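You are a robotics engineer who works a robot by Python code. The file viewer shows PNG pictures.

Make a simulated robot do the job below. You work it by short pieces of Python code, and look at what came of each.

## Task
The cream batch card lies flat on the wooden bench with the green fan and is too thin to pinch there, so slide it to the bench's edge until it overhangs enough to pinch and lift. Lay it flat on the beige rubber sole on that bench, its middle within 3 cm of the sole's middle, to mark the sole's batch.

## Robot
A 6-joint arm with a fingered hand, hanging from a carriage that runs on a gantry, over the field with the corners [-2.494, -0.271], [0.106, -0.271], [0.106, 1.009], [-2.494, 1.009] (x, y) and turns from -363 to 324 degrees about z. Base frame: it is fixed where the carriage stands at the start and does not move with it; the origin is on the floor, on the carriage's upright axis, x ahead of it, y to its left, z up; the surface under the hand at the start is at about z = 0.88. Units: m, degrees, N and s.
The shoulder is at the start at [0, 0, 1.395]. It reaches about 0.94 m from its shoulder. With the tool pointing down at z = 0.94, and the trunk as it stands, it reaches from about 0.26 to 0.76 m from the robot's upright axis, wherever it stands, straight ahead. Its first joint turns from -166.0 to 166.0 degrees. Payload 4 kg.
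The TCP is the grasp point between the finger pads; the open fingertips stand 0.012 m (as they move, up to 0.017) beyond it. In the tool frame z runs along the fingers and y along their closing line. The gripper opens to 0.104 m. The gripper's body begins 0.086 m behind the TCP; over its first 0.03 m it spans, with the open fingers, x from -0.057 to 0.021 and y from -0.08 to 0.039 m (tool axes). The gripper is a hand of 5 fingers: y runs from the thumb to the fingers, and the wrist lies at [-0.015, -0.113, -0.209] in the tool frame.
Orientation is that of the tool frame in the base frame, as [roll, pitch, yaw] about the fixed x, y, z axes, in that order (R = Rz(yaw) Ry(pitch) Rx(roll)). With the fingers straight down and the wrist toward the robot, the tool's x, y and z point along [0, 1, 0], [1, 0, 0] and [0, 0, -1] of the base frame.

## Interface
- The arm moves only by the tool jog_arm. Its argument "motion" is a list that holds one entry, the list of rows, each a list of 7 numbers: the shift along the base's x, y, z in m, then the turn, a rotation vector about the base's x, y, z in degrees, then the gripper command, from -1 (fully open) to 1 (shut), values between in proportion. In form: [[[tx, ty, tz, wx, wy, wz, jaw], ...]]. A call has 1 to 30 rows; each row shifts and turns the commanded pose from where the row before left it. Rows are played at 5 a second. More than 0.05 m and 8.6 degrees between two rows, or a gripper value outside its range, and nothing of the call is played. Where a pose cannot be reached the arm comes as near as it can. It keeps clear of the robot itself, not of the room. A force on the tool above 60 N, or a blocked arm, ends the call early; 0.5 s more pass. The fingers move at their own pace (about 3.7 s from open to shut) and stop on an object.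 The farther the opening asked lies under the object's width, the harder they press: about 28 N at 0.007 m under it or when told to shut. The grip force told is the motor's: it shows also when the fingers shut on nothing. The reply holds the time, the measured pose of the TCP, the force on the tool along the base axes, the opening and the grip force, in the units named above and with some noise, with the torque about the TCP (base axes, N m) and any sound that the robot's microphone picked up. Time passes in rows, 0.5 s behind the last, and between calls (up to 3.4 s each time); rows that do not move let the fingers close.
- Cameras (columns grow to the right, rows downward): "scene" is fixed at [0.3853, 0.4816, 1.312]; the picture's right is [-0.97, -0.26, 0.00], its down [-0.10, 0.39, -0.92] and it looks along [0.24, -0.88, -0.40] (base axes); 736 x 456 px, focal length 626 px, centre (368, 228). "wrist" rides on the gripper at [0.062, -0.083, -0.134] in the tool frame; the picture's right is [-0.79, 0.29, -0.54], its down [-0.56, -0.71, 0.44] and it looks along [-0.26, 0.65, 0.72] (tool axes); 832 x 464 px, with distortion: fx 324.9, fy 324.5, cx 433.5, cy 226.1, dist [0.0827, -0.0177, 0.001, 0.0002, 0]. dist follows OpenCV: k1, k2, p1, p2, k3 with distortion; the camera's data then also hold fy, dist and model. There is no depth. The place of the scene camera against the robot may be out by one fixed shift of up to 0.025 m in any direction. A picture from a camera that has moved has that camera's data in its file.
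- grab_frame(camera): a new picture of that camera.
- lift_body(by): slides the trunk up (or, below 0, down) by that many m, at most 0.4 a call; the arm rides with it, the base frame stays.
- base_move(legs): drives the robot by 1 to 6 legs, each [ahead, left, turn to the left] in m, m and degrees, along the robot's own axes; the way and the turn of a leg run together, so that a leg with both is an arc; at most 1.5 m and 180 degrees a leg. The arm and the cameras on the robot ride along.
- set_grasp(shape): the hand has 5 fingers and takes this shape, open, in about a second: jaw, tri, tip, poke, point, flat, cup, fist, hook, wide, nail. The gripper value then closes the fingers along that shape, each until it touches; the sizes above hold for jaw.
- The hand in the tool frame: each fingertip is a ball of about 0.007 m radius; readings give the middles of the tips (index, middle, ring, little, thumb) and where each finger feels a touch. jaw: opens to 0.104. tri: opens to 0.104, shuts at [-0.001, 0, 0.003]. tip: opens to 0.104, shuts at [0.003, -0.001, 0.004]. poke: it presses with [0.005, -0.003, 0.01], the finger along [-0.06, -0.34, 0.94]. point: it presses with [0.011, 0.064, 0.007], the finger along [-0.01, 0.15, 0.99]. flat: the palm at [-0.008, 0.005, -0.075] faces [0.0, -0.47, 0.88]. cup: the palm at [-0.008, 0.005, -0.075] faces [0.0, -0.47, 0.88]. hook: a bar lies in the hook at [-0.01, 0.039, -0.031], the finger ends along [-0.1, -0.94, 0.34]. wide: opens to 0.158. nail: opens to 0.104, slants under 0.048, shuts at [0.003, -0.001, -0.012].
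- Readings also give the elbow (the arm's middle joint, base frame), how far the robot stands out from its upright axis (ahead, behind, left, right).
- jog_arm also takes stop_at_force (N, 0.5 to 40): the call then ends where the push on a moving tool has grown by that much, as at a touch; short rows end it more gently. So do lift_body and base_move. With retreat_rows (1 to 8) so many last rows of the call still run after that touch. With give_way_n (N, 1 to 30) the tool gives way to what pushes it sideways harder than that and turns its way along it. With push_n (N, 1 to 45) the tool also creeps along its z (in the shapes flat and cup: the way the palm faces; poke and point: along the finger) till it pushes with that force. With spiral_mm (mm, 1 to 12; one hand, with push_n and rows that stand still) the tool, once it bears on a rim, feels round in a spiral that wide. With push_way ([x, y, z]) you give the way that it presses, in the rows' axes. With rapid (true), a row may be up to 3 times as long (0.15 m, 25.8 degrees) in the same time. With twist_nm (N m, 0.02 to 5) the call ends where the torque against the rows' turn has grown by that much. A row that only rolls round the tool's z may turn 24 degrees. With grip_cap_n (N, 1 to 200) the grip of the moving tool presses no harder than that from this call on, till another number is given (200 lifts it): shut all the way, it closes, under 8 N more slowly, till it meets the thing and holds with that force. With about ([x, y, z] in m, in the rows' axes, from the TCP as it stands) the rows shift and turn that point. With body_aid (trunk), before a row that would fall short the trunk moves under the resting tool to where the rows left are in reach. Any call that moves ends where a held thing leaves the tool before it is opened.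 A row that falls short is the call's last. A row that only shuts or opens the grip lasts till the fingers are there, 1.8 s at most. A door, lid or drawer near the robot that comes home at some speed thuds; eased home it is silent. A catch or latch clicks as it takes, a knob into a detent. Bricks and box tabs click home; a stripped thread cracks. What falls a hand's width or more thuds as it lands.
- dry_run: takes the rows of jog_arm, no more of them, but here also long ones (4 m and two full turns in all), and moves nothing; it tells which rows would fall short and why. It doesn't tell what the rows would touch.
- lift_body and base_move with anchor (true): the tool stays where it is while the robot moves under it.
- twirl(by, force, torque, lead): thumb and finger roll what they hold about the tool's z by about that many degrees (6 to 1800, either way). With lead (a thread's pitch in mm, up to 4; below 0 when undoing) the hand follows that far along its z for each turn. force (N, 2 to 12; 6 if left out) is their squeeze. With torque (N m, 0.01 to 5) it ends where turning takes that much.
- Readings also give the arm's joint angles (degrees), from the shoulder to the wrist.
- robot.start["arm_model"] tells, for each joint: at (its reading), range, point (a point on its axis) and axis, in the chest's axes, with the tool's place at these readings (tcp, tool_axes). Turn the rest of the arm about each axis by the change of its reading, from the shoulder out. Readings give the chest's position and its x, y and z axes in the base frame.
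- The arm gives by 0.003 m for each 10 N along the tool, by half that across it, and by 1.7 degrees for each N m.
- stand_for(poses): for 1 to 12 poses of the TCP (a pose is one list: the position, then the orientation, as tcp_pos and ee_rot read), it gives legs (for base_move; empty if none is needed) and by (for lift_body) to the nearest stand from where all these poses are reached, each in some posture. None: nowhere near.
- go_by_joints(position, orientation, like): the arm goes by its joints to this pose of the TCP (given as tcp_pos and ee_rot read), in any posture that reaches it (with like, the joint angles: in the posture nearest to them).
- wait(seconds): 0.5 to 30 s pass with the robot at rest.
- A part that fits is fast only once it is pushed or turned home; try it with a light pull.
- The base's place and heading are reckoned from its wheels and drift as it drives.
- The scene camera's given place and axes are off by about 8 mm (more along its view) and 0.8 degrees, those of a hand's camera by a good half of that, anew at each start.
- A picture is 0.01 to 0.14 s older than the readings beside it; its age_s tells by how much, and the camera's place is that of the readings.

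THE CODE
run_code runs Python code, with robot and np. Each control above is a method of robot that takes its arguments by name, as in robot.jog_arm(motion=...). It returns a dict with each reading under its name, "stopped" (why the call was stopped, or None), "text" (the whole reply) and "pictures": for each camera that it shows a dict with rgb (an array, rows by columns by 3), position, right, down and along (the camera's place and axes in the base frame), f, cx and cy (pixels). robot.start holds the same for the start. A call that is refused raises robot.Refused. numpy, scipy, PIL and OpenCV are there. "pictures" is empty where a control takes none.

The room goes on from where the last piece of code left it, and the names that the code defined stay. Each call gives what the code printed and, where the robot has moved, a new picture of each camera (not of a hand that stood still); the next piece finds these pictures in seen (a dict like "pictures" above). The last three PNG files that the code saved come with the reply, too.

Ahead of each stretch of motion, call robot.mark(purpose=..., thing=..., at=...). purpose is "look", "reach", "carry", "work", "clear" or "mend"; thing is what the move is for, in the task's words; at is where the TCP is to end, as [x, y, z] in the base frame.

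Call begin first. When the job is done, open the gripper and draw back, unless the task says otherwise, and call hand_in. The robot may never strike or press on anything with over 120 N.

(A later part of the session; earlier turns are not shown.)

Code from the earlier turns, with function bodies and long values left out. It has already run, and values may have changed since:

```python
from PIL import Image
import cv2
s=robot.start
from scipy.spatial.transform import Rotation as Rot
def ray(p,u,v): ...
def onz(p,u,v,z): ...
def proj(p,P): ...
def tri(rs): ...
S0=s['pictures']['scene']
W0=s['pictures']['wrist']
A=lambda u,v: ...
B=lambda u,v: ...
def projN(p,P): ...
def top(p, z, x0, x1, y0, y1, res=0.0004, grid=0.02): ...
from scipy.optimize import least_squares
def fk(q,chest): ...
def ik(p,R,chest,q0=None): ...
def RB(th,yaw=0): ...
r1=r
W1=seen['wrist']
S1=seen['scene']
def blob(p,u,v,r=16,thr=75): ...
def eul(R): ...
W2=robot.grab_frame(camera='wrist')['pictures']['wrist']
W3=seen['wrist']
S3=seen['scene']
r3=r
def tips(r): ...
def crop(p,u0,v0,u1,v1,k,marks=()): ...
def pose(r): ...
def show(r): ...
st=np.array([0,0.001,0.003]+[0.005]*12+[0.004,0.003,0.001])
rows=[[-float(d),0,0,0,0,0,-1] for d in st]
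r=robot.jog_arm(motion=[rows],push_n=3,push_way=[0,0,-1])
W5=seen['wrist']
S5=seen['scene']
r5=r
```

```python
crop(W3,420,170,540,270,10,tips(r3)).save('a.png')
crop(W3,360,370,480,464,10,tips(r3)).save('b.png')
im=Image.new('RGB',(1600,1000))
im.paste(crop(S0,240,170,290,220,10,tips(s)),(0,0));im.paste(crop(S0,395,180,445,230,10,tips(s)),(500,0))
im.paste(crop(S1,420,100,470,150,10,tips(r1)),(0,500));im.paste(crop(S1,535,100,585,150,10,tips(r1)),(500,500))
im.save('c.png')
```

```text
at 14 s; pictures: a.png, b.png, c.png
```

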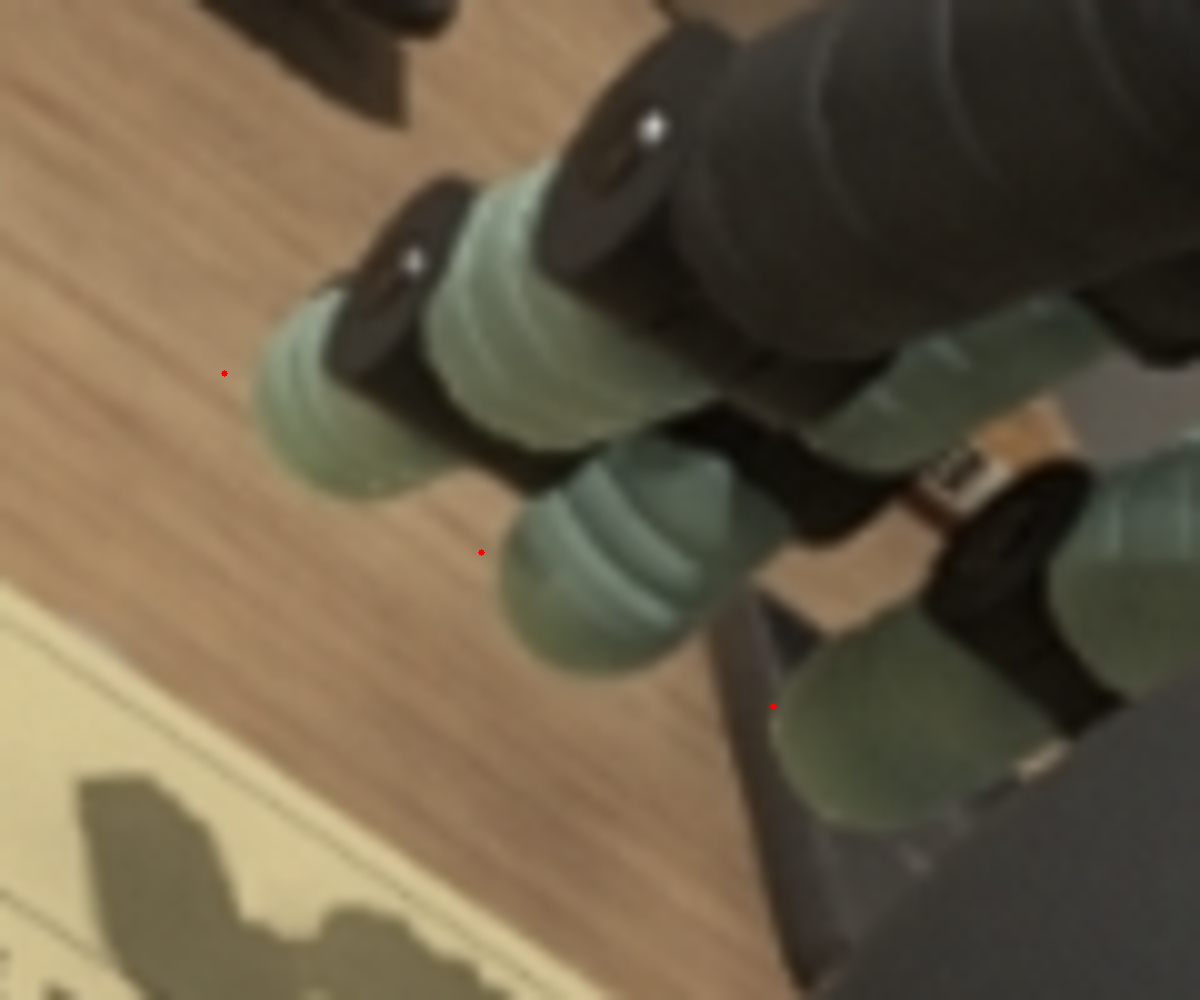

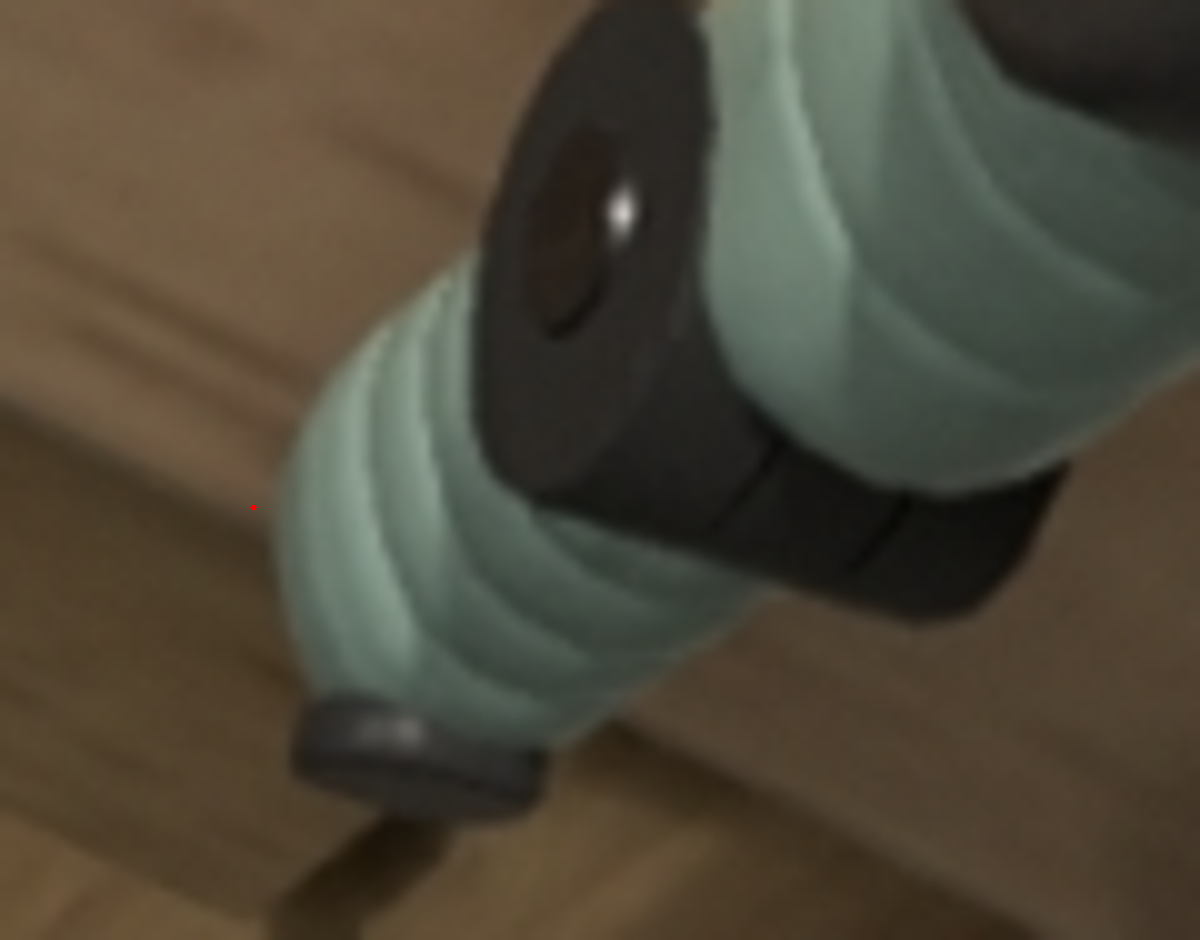

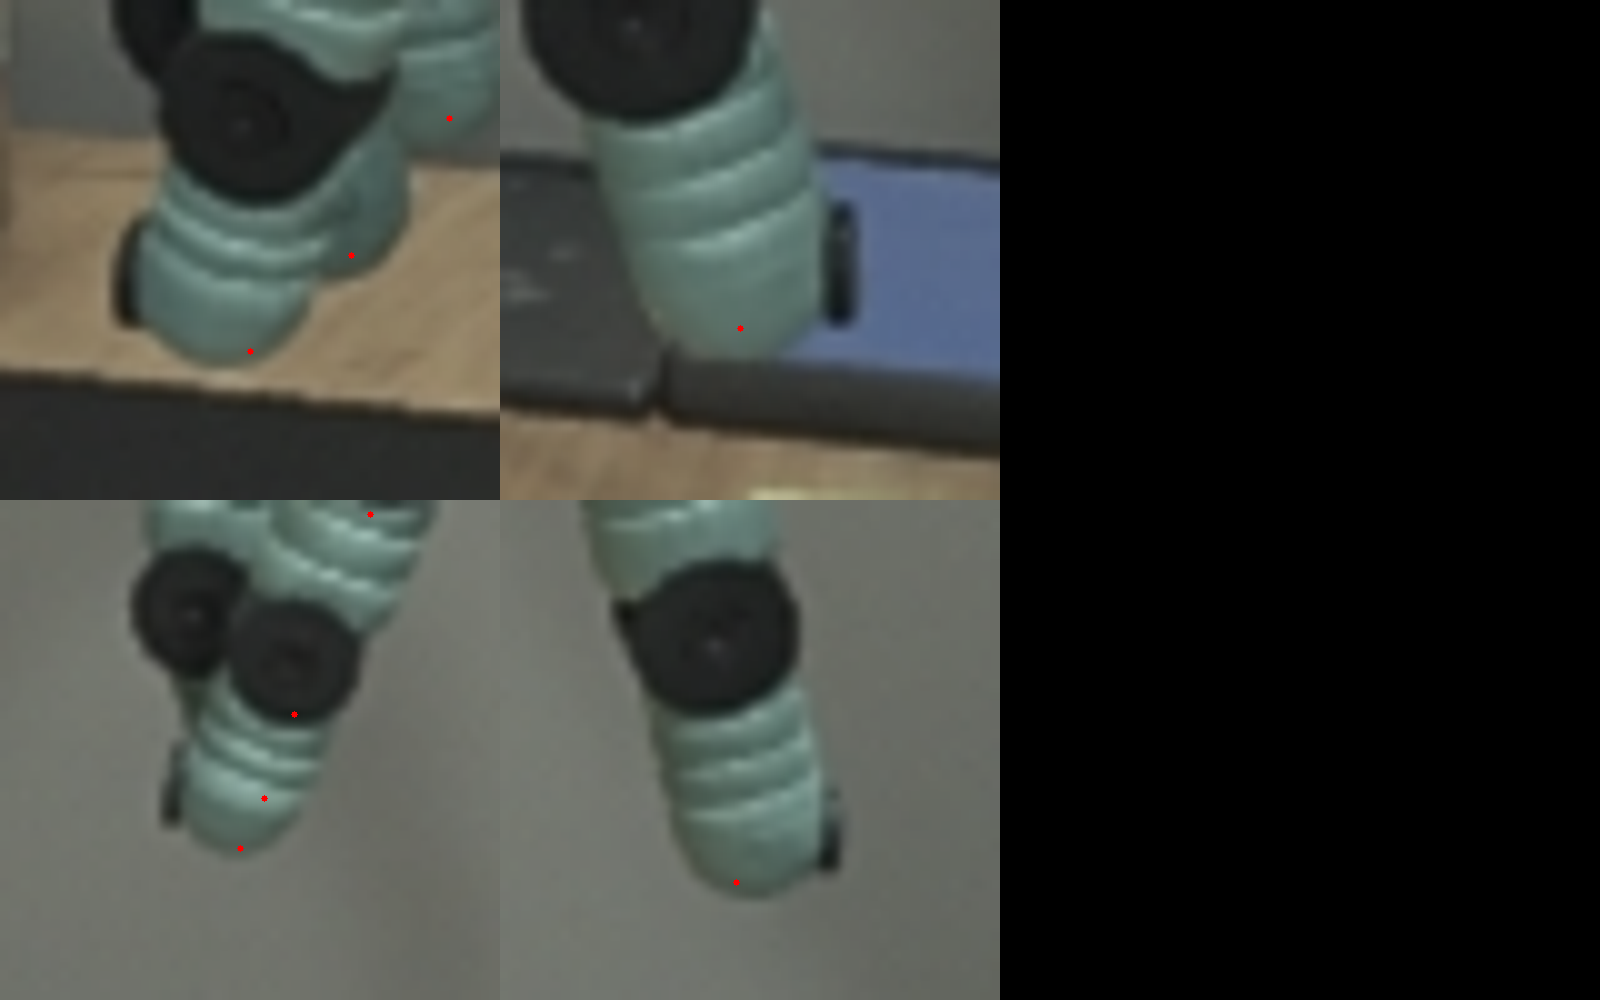

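```python
def corr(p,x):
    Rc=np.stack([p['right'],p['down'],p['along']],1)
    R2=Rc@Rot.from_rotvec(x[3:6]).as_matrix()
    q=dict(p);q['position']=np.array(p['position'])+Rc@x[:3];q['right'],q['down'],q['along']=R2.T
    return q
C=lambda u0,v0,k,u,v:(u0+u/k-.5,v0+v/k-.5)
obsH=[('w',W0,0,blob(W0,118,314,r=22,thr=70)),('w',W0,1,blob(W0,251,372,thr=70)),('w',W0,2,blob(W0,356,420,thr=70)),
('w',W1,1,blob(W1,83,164,r=20,thr=70)),('w',W1,2,blob(W1,211,232,thr=70)),('w',W1,3,blob(W1,311,287,thr=70)),('w',W1,4,blob(W1,394,333,thr=45)),
('w',W3,4,blob(W3,103,87,r=40,thr=70)),('w',W5,4,blob(W5,220,31,r=25,thr=70)),('w',W5,5,blob(W5,391,157,thr=70)),
('s',S1,2,blob(S1,394,418,thr=70)),('s',S1,3,blob(S1,417,351,thr=70)),('s',S5,4,blob(S5,434,301,thr=70)),('s',S5,5,blob(S5,447,262,thr=70)),('s',S5,6,blob(S5,458,231,r=6,thr=70))]
for i in (2,3,4):
    u,v=proj(W2,[0.494,0.221-.12*i,.879]);obsH.append(('w',W2,i,blob(W2,u,v,r=25,thr=50)))
obsT=[('w',W3,tips(r3)[0],C(420,170,10,355,395)),('w',W3,tips(r3)[1],C(420,170,10,600,580)),('w',W3,tips(r3)[2],C(420,170,10,876,728)),('w',W3,tips(r3)[4],C(360,370,10,460,560)),
('s',S0,tips(s)[0],C(240,170,10,224,280)),('s',S0,tips(s)[4],C(395,180,10,232,265)),('s',S1,tips(r1)[0],C(420,100,10,243,298)),('s',S1,tips(r1)[4],C(535,100,10,252,330)),
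('s',S3,tips(r3)[0],C(390,160,8,370,505)),('s',S3,tips(r3)[4],C(390,160,8,909,765)),('s',S5,tips(r5)[4],C(420,180,8,995,795)),('s',S5,tips(r5)[0],C(420,180,8,482,546))]
def res(x):
    o=[]
    for c,p,i,uv in obsH:
        q=corr(p,x[:6] if c=='w' else x[6:12]);P=[x[12]+x[15]*i,x[13]-x[16]*i,x[14]]
        if p is W0: P=np.array(P)+[x[17],x[18],0]
        o+=list((proj(q,P)-uv)/1.0)
    for c,p,P,uv in obsT:
        if p is S0: P=P-[x[17],x[18],0]
        q=corr(p,x[:6] if c=='w' else x[6:12]);o+=list((proj(q,P)-uv)/(2 if c=='w' else 0.8))
    o+=list(x[:3]/.005)+list(x[3:6]/.01)+list(x[6:9]/.015)+list(x[9:12]/.015)+[(x[14]-.8795)/.001,x[17]/.003,x[18]/.003]
    return np.array(o)
x0=np.r_[np.zeros(12),.493,.221,.879,0,.12,0,0]
f=least_squares(res,x0,x_scale=0.01);X=f.x;print(X);print(f.fun.round(1))
cw=lambda p:corr(p,X[:6]);cs=lambda p:corr(p,X[6:12])
zb=X[14]
for uv in [(266,692),(338,427),(708,465),(683,744),(503,731)]: print('S',onz(cs(S5),*C(420,180,8,*uv),zb+.0007))
print('W',onz(cw(W5),343,190,zb+.0007),onz(cw(W5),372.5,149,zb+.0007))
Image.fromarray(top(cw(W2),zb,0.40,0.74,-0.52,0.04)).save('a.png')
Image.fromarray(top(cw(W1),zb+.0105,0.56,0.76,-0.28,0.04,res=0.00025,grid=0.01)).save('b.png')
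Image.fromarray(top(cs(S5),zb+.0105,0.56,0.76,-0.28,0.04,res=0.00025,grid=0.01)).save('c.png')
```

```text
[-0.0064 -0.003  -0.0026 -0.0044 -0.0079 -0.      0.0045  0.0067  0.0066  0.004  -0.0054 -0.002   0.4872  0.2303  0.88    0.0006  0.12    0.0012
 -0.0001]
[ 0.2  0.3 -0.2  0.3  0.1  0.4 -0.7 -1.1 -0.3 -0.6  0.1 -0.3  0.4 -0.1 -0.  -0.3 -0.9  0.2 -0.9  0.9 -0.3  0.1 -0.3  0.1 -0.1 -0.  -0.4 -0.2 -0.3
 -0.2  1.3  0.3  1.   0.4  0.9  0.5 -0.3  0.7  0.1  0.2  0.7  0.4 -0.4 -1.9  0.1  0.3  0.4 -0.6 -0.3  0.3 -0.3  0.5 -0.2 -0.6 -0.4 -0.6  1.5  0.3
  0.4  0.4 -1.3 -0.6 -0.5 -0.4 -0.8 -0.   0.3  0.4  0.4  0.3 -0.4 -0.1  0.5  0.4 -0. ]
S [ 0.4794 -0.3566  0.8807]
S [ 0.4824 -0.4814  0.8807]
S [ 0.407  -0.4821  0.8807]
S [ 0.4033 -0.3558  0.8807]
S [ 0.4354 -0.3524  0.8807]
W [ 0.4061 -0.358   0.8807] [ 0.4809 -0.3565  0.8807]
at 14 s; pictures: a.png, b.png, c.png
```

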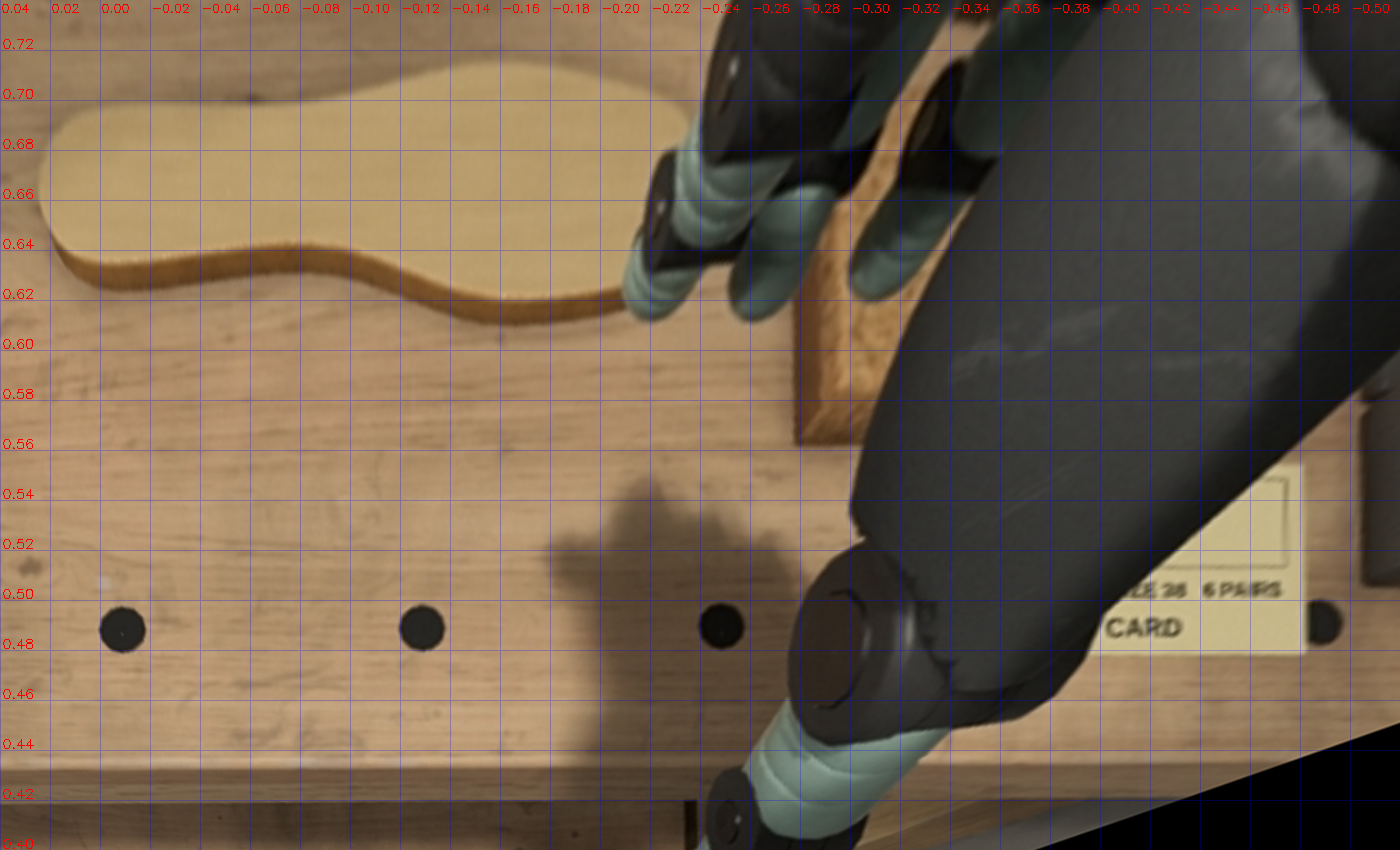

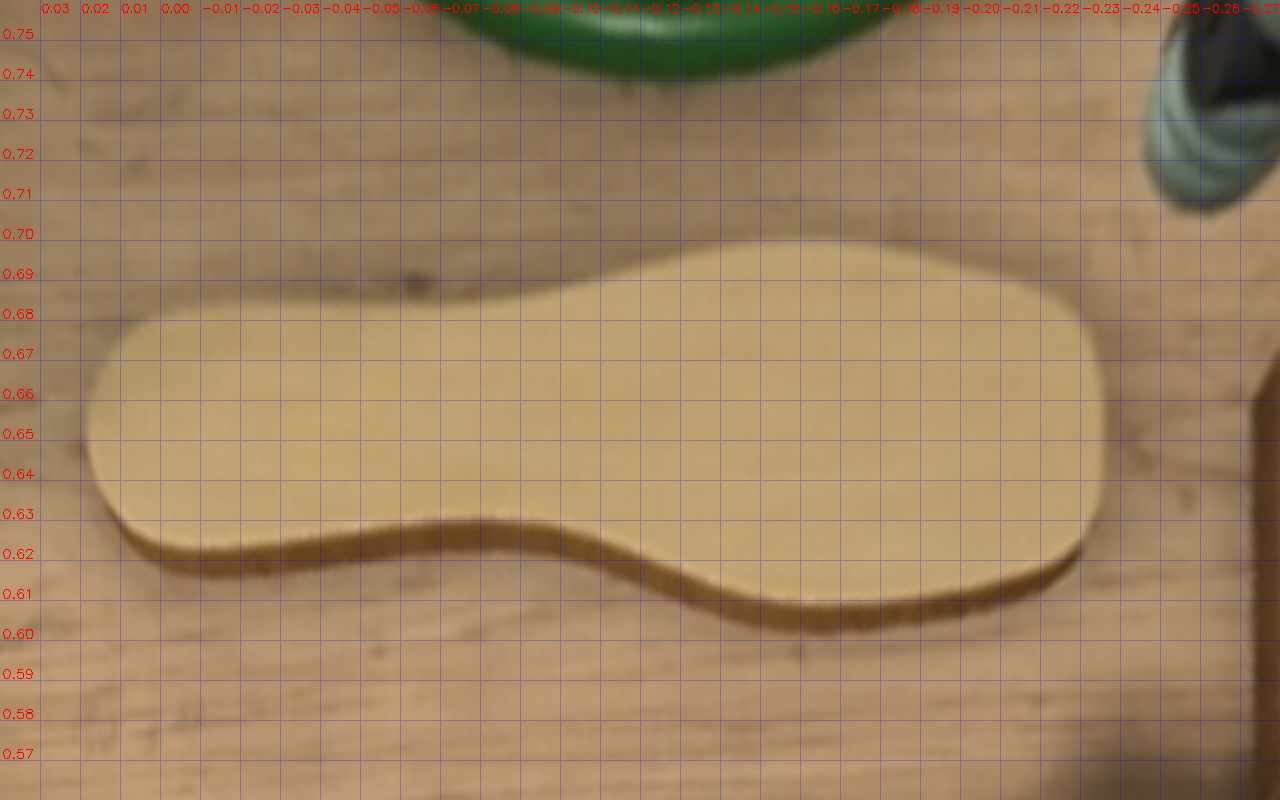

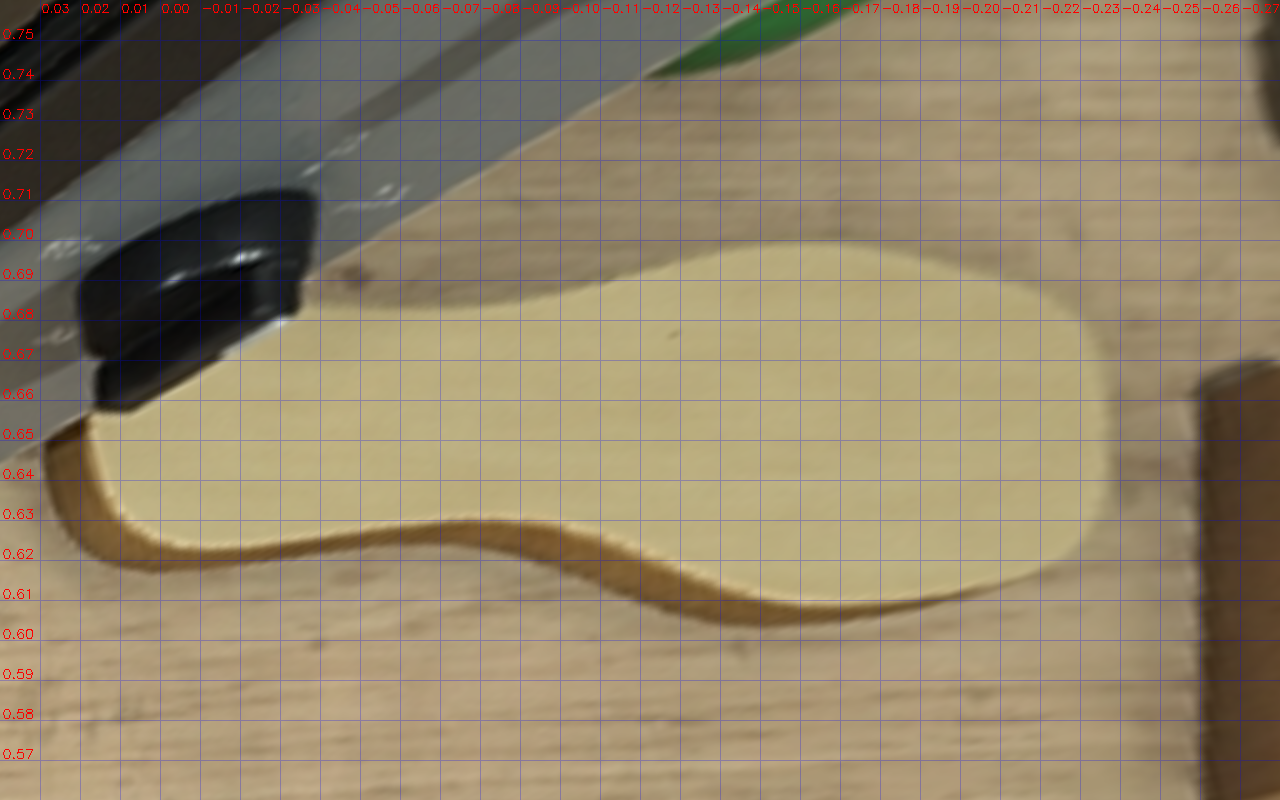

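```python
from scipy.interpolate import PchipInterpolator
J=lambda o:float(np.clip(1-2*o/0.104,-1,1))
def path(r,keys):
    # keys: (row, x,y,z, theta, yaw, jaw); first key = now
    K=np.array(keys,float);n=int(K[-1,0])
    K=np.vstack([np.r_[-1,K[0,1:]],K,np.r_[n+1,K[-1,1:]]])
    V=PchipInterpolator(K[:,0],K[:,1:])(np.arange(n+1))
    p,R=pose(r);E=Rot.from_matrix(R@RB(V[0,3],V[0,4]).T).as_rotvec();rows=[]
    for i,v in enumerate(V[1:],1):
        R2=Rot.from_rotvec(E*(1-i/n)).as_matrix()@RB(v[3],v[4])
        rows.append([float(x) for x in np.r_[v[:3]-p,Rot.from_matrix(R2@R.T).as_rotvec(degrees=True),np.clip(v[5],-1,1)]]);p=v[:3];R=R2
    return rows
p,_=pose(r)
rows=path(r,[(0,*p,64.7,0,-1),(3,p[0]+.001,p[1],0.882,64.7,0,-1),(10,0.401,-0.423,0.884,35,0.5,J(.065)),(16,0.411,-0.419,0.885,12,1,J(.034)),(19,0.417,-0.419,0.885,10,1,J(.028))])
print(np.array(rows).round(3))
d=robot.dry_run(motion=[rows]);print(d['text'])
```

```text
[[ 0.     0.     0.003 -0.005 -0.    -0.005 -1.   ]
 [ 0.     0.     0.007 -0.005 -0.    -0.005 -1.   ]
 [ 0.     0.     0.004 -0.005 -0.    -0.005 -1.   ]
 [ 0.     0.     0.001 -0.003 -1.153  0.011 -0.971]
 [ 0.     0.001  0.     0.001 -3.094  0.04  -0.893]
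 [ 0.     0.001  0.     0.008 -4.488  0.062 -0.78 ]
 [ 0.     0.001  0.     0.018 -5.336  0.076 -0.646]
 [ 0.     0.001  0.     0.028 -5.637  0.083 -0.504]
 [ 0.001  0.001  0.     0.035 -5.392  0.083 -0.367]
 [ 0.001  0.001  0.     0.036 -4.6    0.075 -0.25 ]
 [ 0.001  0.001  0.     0.04  -4.351  0.082 -0.142]
 [ 0.001  0.001  0.     0.051 -4.719  0.099 -0.027]
 [ 0.002  0.001  0.     0.059 -4.656  0.102  0.086]
 [ 0.002  0.001  0.     0.059 -4.161  0.089  0.19 ]
 [ 0.002  0.001  0.     0.049 -3.235  0.062  0.28 ]
 [ 0.002  0.     0.     0.028 -1.876  0.02   0.346]
 [ 0.002  0.     0.     0.012 -0.987 -0.005  0.4  ]
 [ 0.002  0.     0.     0.008 -0.729 -0.005  0.443]
 [ 0.001  0.     0.    -0.    -0.284 -0.005  0.462]]
every row is in reach
fingertips at the last pose, as now bent (base frame): [[0.431, -0.41, 0.933], [0.431, -0.43, 0.94], [0.428, -0.451, 0.941], [0.41, -0.475, 0.94], [0.408, -0.42, 0.823]]
at 14 s; pictures: scene, wrist
```

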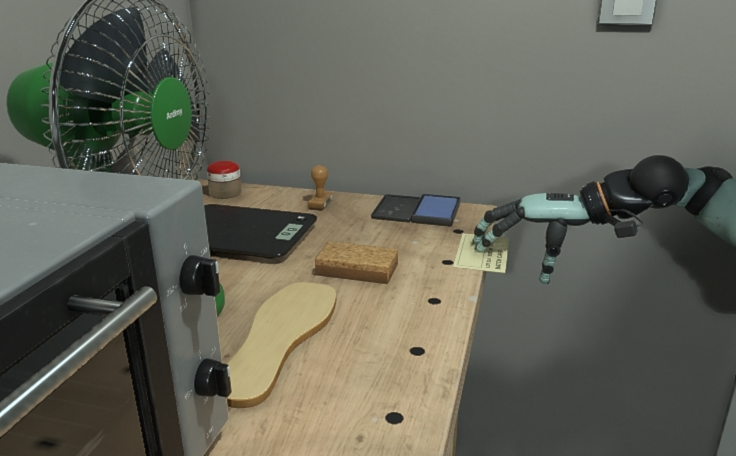

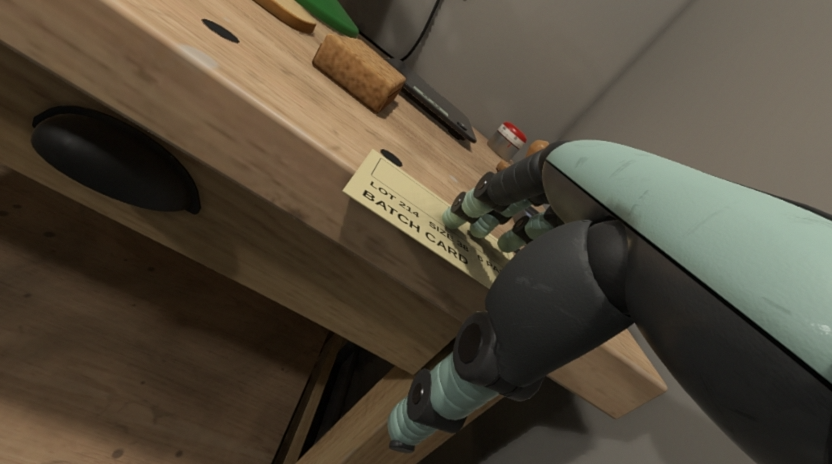

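```python
robot.mark(purpose='reach',thing='cream batch card',at=[0.417,-0.419,0.885])
r=robot.jog_arm(motion=[rows]);show(r);print(tips(r))
def pics():
    return cs(robot.grab_frame(camera='scene')['pictures']['scene']),cw(robot.grab_frame(camera='wrist')['pictures']['wrist'])
S,W=pics()
crop(S,430,200,600,330,8,tips(r)).save('c.png')
```

```text
time: 17.9
tcp_pos: [0.4169, -0.42, 0.8832]
ee_rot: [100.5, -0.2, 90.8]
contact_force: [-0.4, -0.2, 0.6]
moment: [-0.02, 0.01, 0.03]
opening: 0.0279
grip_force: 0.0
fingertips: [[0.0072, 0.0208, 0.0046], [-0.0097, 0.0212, 0.0047], [-0.0277, 0.0212, 0.0008], [-0.0483, 0.022, -0.0122], [0.0007, -0.0214, 0.0024]]
joint angles: [44.6, 5.1, 0.0, 71.4, -51.4, 35.5, -11.5]
joints allow a turn about the tool's z of: [150.0, -40.0]
[[ 0.4251 -0.4128  0.9028]
 [ 0.4255 -0.4297  0.9032]
 [ 0.4219 -0.4477  0.9038]
 [ 0.4096 -0.4685  0.9069]
 [ 0.4153 -0.4192  0.8617]]
at 18 s; pictures: scene, wrist, c.png
```

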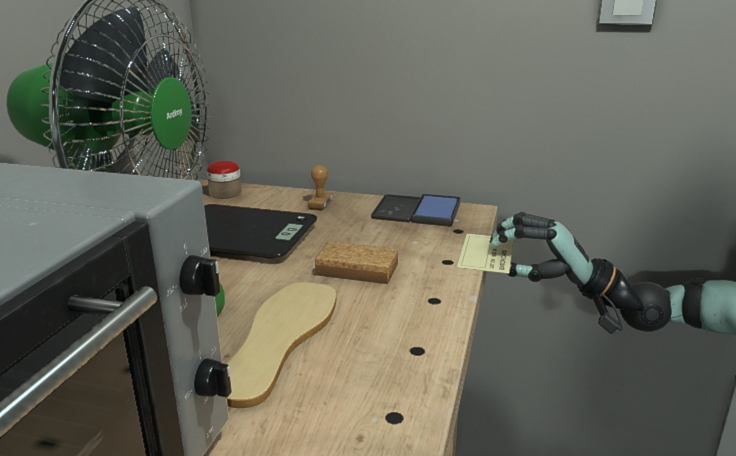

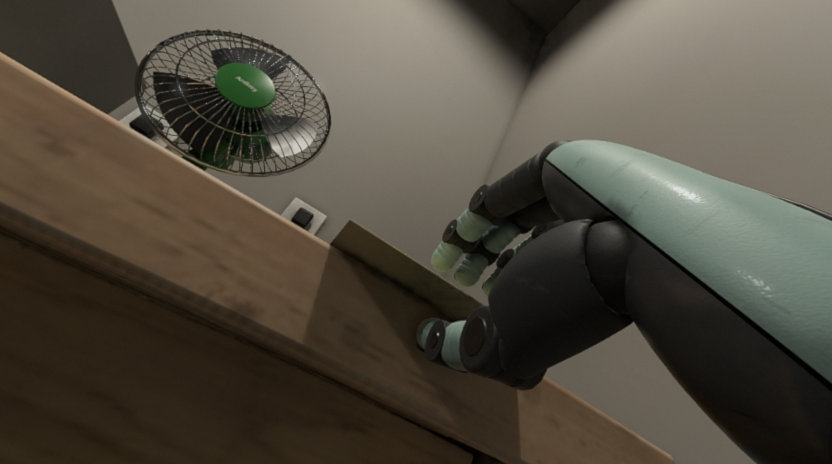

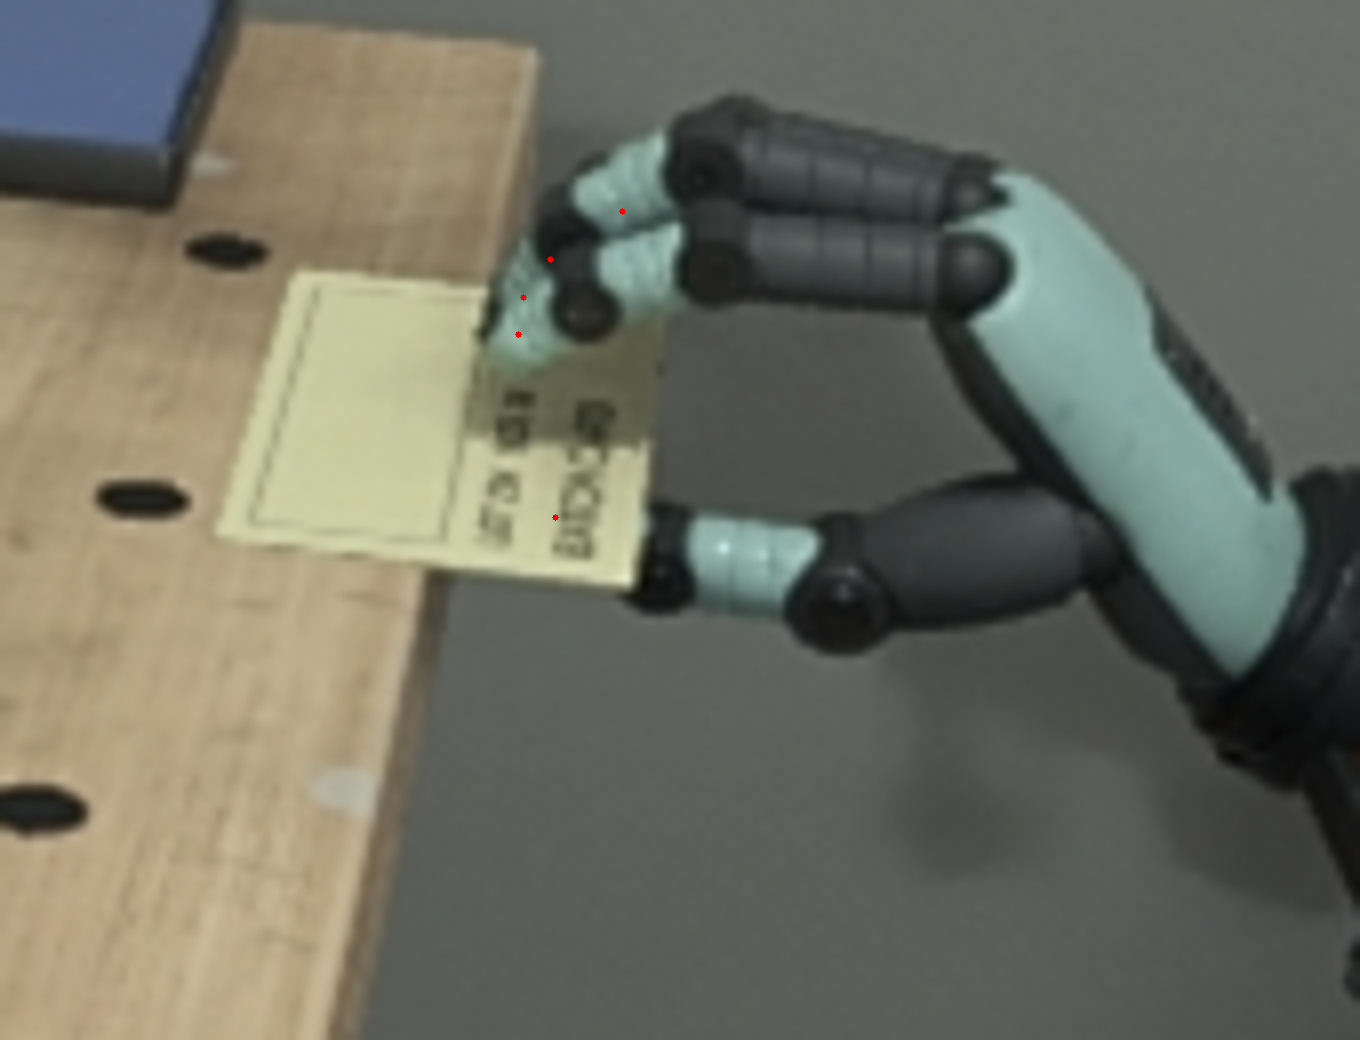

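```python
S6,W6,r6=S,W,r
for uv in [(218,536),(298,268),(634,588),(428,571)]: print('S',onz(S,*C(430,200,8,*uv),zb+.0007))
print(onz(W,350,220,zb),onz(W,330,245,zb))
print(tri([ray(W,350,220),ray(S,*C(430,200,8,634,588))]))
crop(W,300,180,560,400,5,tips(r)).save('c.png')
```

```text
S [ 0.4735 -0.3566  0.8807]
S [ 0.4743 -0.483   0.8807]
S [ 0.3978 -0.3557  0.8807]
S [ 0.4345 -0.3526  0.8807]
[ 0.3979 -0.3589  0.88  ] [ 0.4389 -0.3589  0.88  ]
(array([ 0.3977, -0.3588,  0.8795]), [np.float64(0.0003792858197454552), np.float64(0.00037928581974520204)])
at 18 s; pictures: c.png
```

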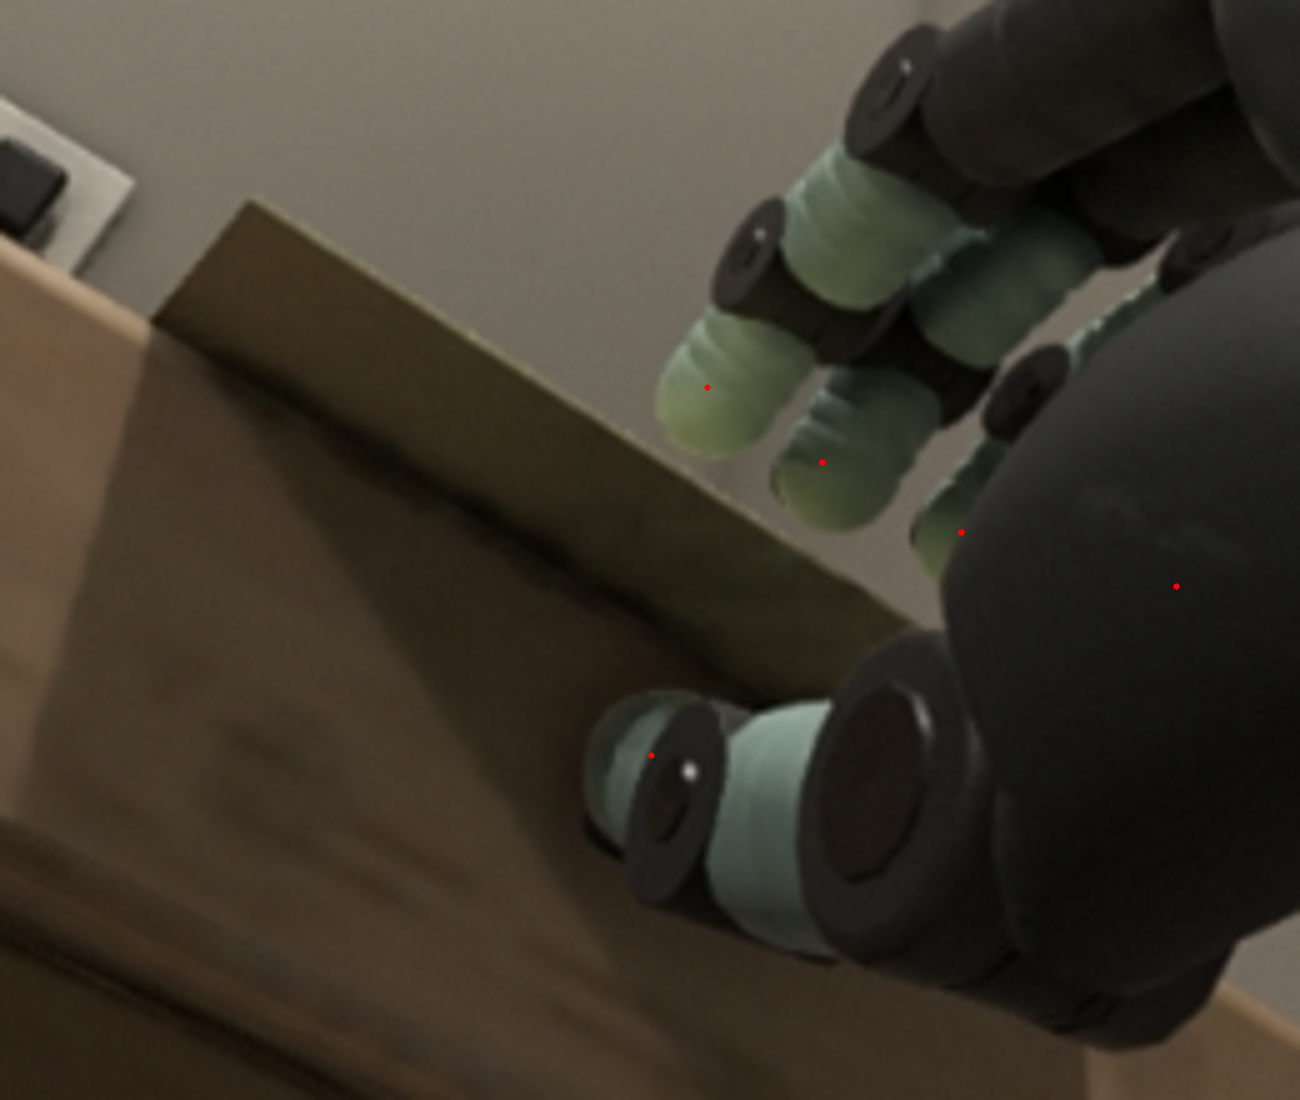

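```python
robot.mark(purpose='reach',thing='cream batch card',at=[0.412,-0.42,0.885])
rows=[[-0.0025,0,0.001,0,0,0,J(.022)],[-0.0025,0,0.0005,0,0,0,J(.016)],[0,0,0,0,0,0,1],[0,0,0,0,0,0,1],[0,0,0,0,0,0,1]]
r=robot.jog_arm(motion=[rows],grip_cap_n=8);show(r);print(tips(r))
S,W=pics()
crop(S,430,200,600,330,8,tips(r)).save('b.png');crop(W,300,180,560,400,5,tips(r)).save('c.png')
```

```text
time: 20.2
tcp_pos: [0.4117, -0.4211, 0.8842]
ee_rot: [100.5, -0.2, 90.7]
contact_force: [0.2, 0.8, 0.3]
mean force: [-0.31, 0.03, 0.31]
moment: [-0.07, -0.01, 0.01]
opening: 0.0001
grip_force: 8.3
fingertips: [[0.006, 0.0034, 0.0041], [-0.0092, 0.0029, 0.0037], [-0.0266, 0.0023, 0.0002], [-0.0427, 0.0014, -0.0127], [-0.0001, -0.0088, 0.0034]]
touch: [[0.0062, -0.0019, 0.0049], [-0.0103, -0.0031, 0.0054], [-0.0254, -0.0037, 0.002], -, [-0.0004, -0.0037, 0.0021]]
joint angles: [45.2, 4.5, 0.0, 72.4, -51.9, 35.2, -11.3]
joints allow a turn about the tool's z of: [150.0, -40.0]
[[ 0.4163 -0.4151  0.8868]
 [ 0.416  -0.4303  0.8863]
 [ 0.4126 -0.4477  0.8863]
 [ 0.4    -0.464   0.8877]
 [ 0.4134 -0.4211  0.8749]]
at 20 s; pictures: scene, wrist, b.png, c.png
```

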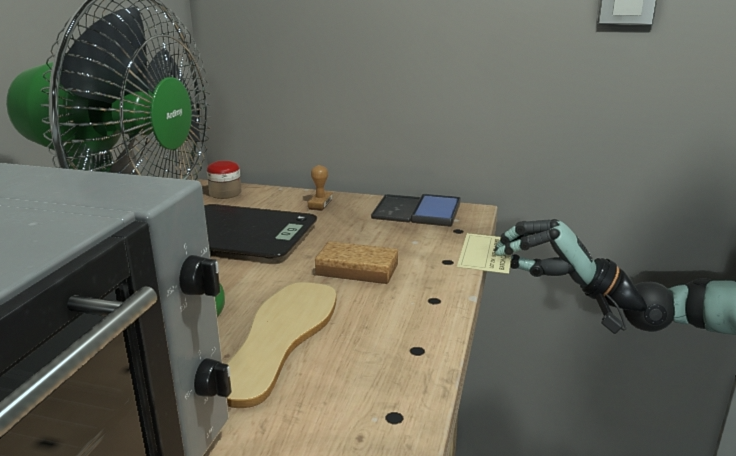

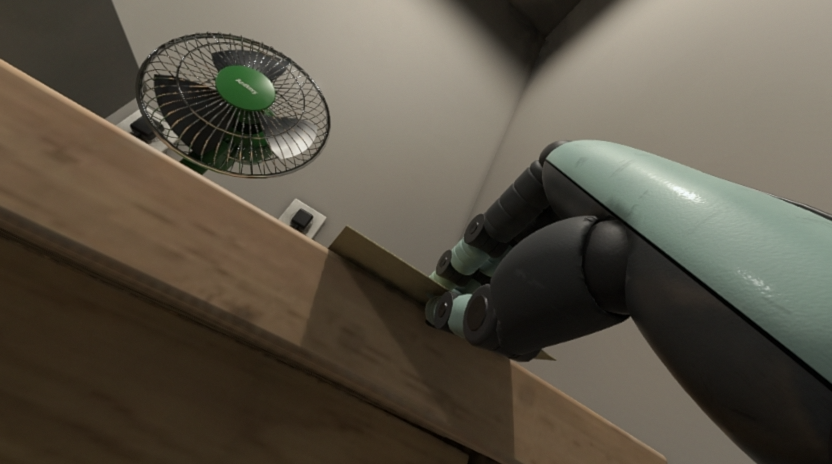

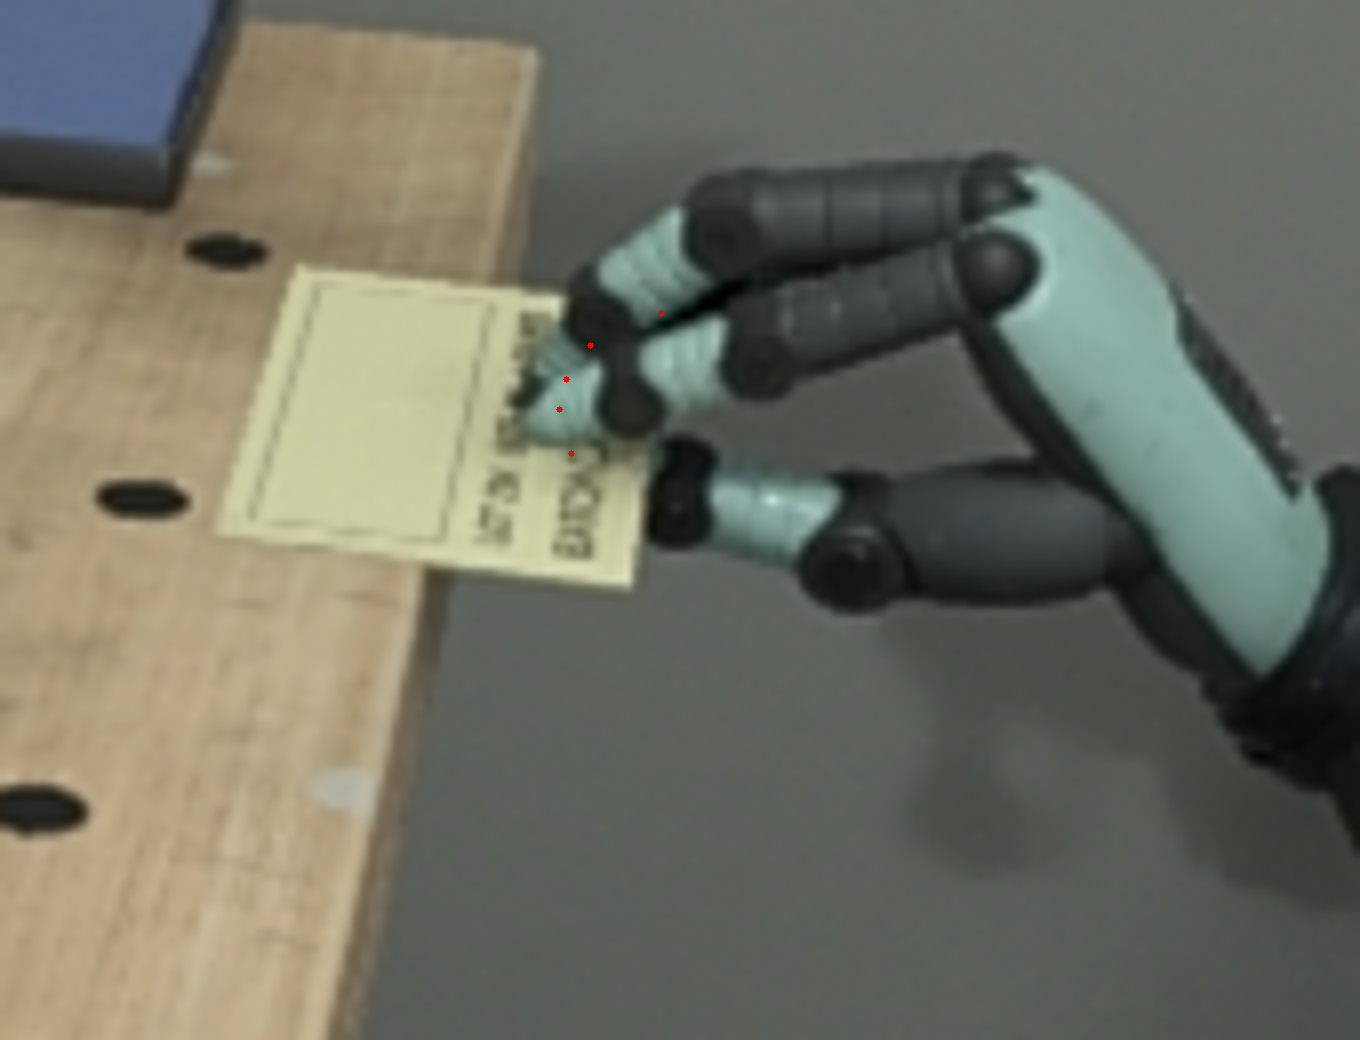

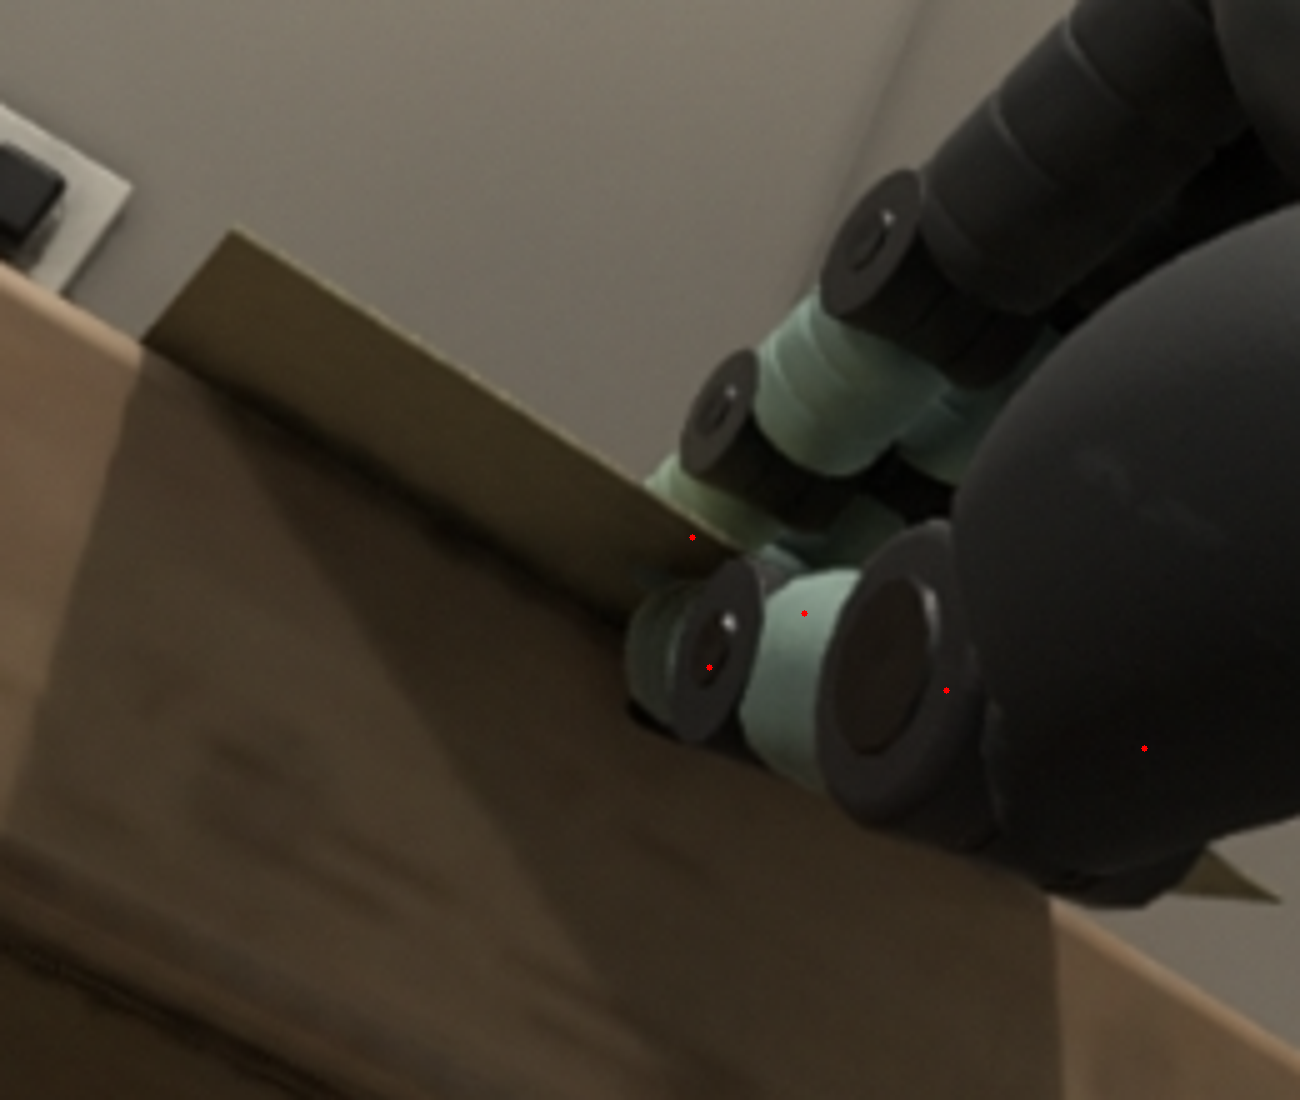

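```python
S7,W7,r7=S,W,r
p,R=pose(r)
def side(S,p,R,xt,res=0.0003):
    zs=np.arange(0.09,-0.33,-res);ys=np.arange(0.07,-0.20,-res)
    Y,Z=np.meshgrid(ys,zs,indexing='ij')
    u,v=projN(S,np.stack([np.full_like(Y,xt),Y,Z],-1)@R.T+p)
    im=cv2.remap(np.ascontiguousarray(S['rgb']),u.astype('f4'),v.astype('f4'),cv2.INTER_CUBIC);im=np.clip(im*1.6,0,255).astype('u1');ov=im.copy()
    for y in np.arange(-0.18,0.07,0.02):
        k=int((0.07-y)/res);cv2.line(ov,(0,k),(2000,k),(0,0,255),1);cv2.putText(im,'%.2f'%y,(2,k),0,.45,(255,0,0))
    for z in np.arange(-0.32,0.09,0.02):
        k=int((0.09-z)/res);cv2.line(ov,(k,0),(k,2000),(0,0,255),1);cv2.putText(im,'%.2f'%z,(k,12),0,.45,(255,0,0))
    return Image.fromarray(cv2.addWeighted(im,.75,ov,.25,0))
side(S,p,R,0.07).save('a.png');side(S,p,R,-0.005).save('b.png')
ch=np.array(r['chest position']);q=r['joint angles']
for pp,th in [([.41,-.42,.93],12),([.45,-.30,.97],25),([.55,-.17,.98],38),([.635,-.115,.96],42),([.635,-.115,.92],42),([.625,-.115,.907],46),([.60,-.115,.905],48)]:
    q,e=ik(np.array(pp),RB(th),ch,q);P=fk(q,ch)[2];print(pp,th,q.round(0),round(e,4),P[3],P[4],P[5])
```

```text
[0.41, -0.42, 0.93] 12 [ 44.   1.   0.  88. -45.  26.  -2.] 0.0 [-0.0717 -0.2655  0.9103] [ 0.1035 -0.4359  0.8644] [ 0.1817 -0.435   0.8625]
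[0.45, -0.3, 0.97] 25 [ 18.  -5.   0. 110. -18.  -2.   5.] 0.0 [-0.0981 -0.2379  0.9081] [ 0.1366 -0.3152  0.9362] [ 0.2123 -0.315   0.9556]
[0.55, -0.17, 0.98] 38 [ -9.  11.   0. 103.  10. -24.  -4.] 0.0 [ 0.0061 -0.2201  0.924 ] [ 0.2435 -0.1828  0.9885] [ 0.3152 -0.185   1.0194]
[0.635, -0.115, 0.96] 42 [-14.  26.   0.  80.  15. -21.  -4.] 0.0 [ 0.0891 -0.1887  0.963 ] [ 0.3282 -0.128   0.9949] [ 0.4035 -0.13    1.0157]
[0.635, -0.115, 0.92] 42 [-14.  25.   0.  74.  15. -14.  -2.] 0.0 [ 0.0851 -0.19    0.9605] [ 0.3263 -0.1292  0.9634] [ 0.4035 -0.13    0.9757]
[0.625, -0.115, 0.907] 46 [-14.  24.   0.  76.  15. -19.  -3.] 0.0 [ 0.0801 -0.1905  0.9577] [ 0.321  -0.1288  0.9651] [ 0.398  -0.13    0.9787]
[0.6, -0.115, 0.905] 48 [-15.  21.   0.  83.  16. -24.  -4.] 0.0 [ 0.0602 -0.193   0.9471] [ 0.2994 -0.1279  0.9673] [ 0.3756 -0.13    0.9846]
at 20 s; pictures: a.png, b.png
```

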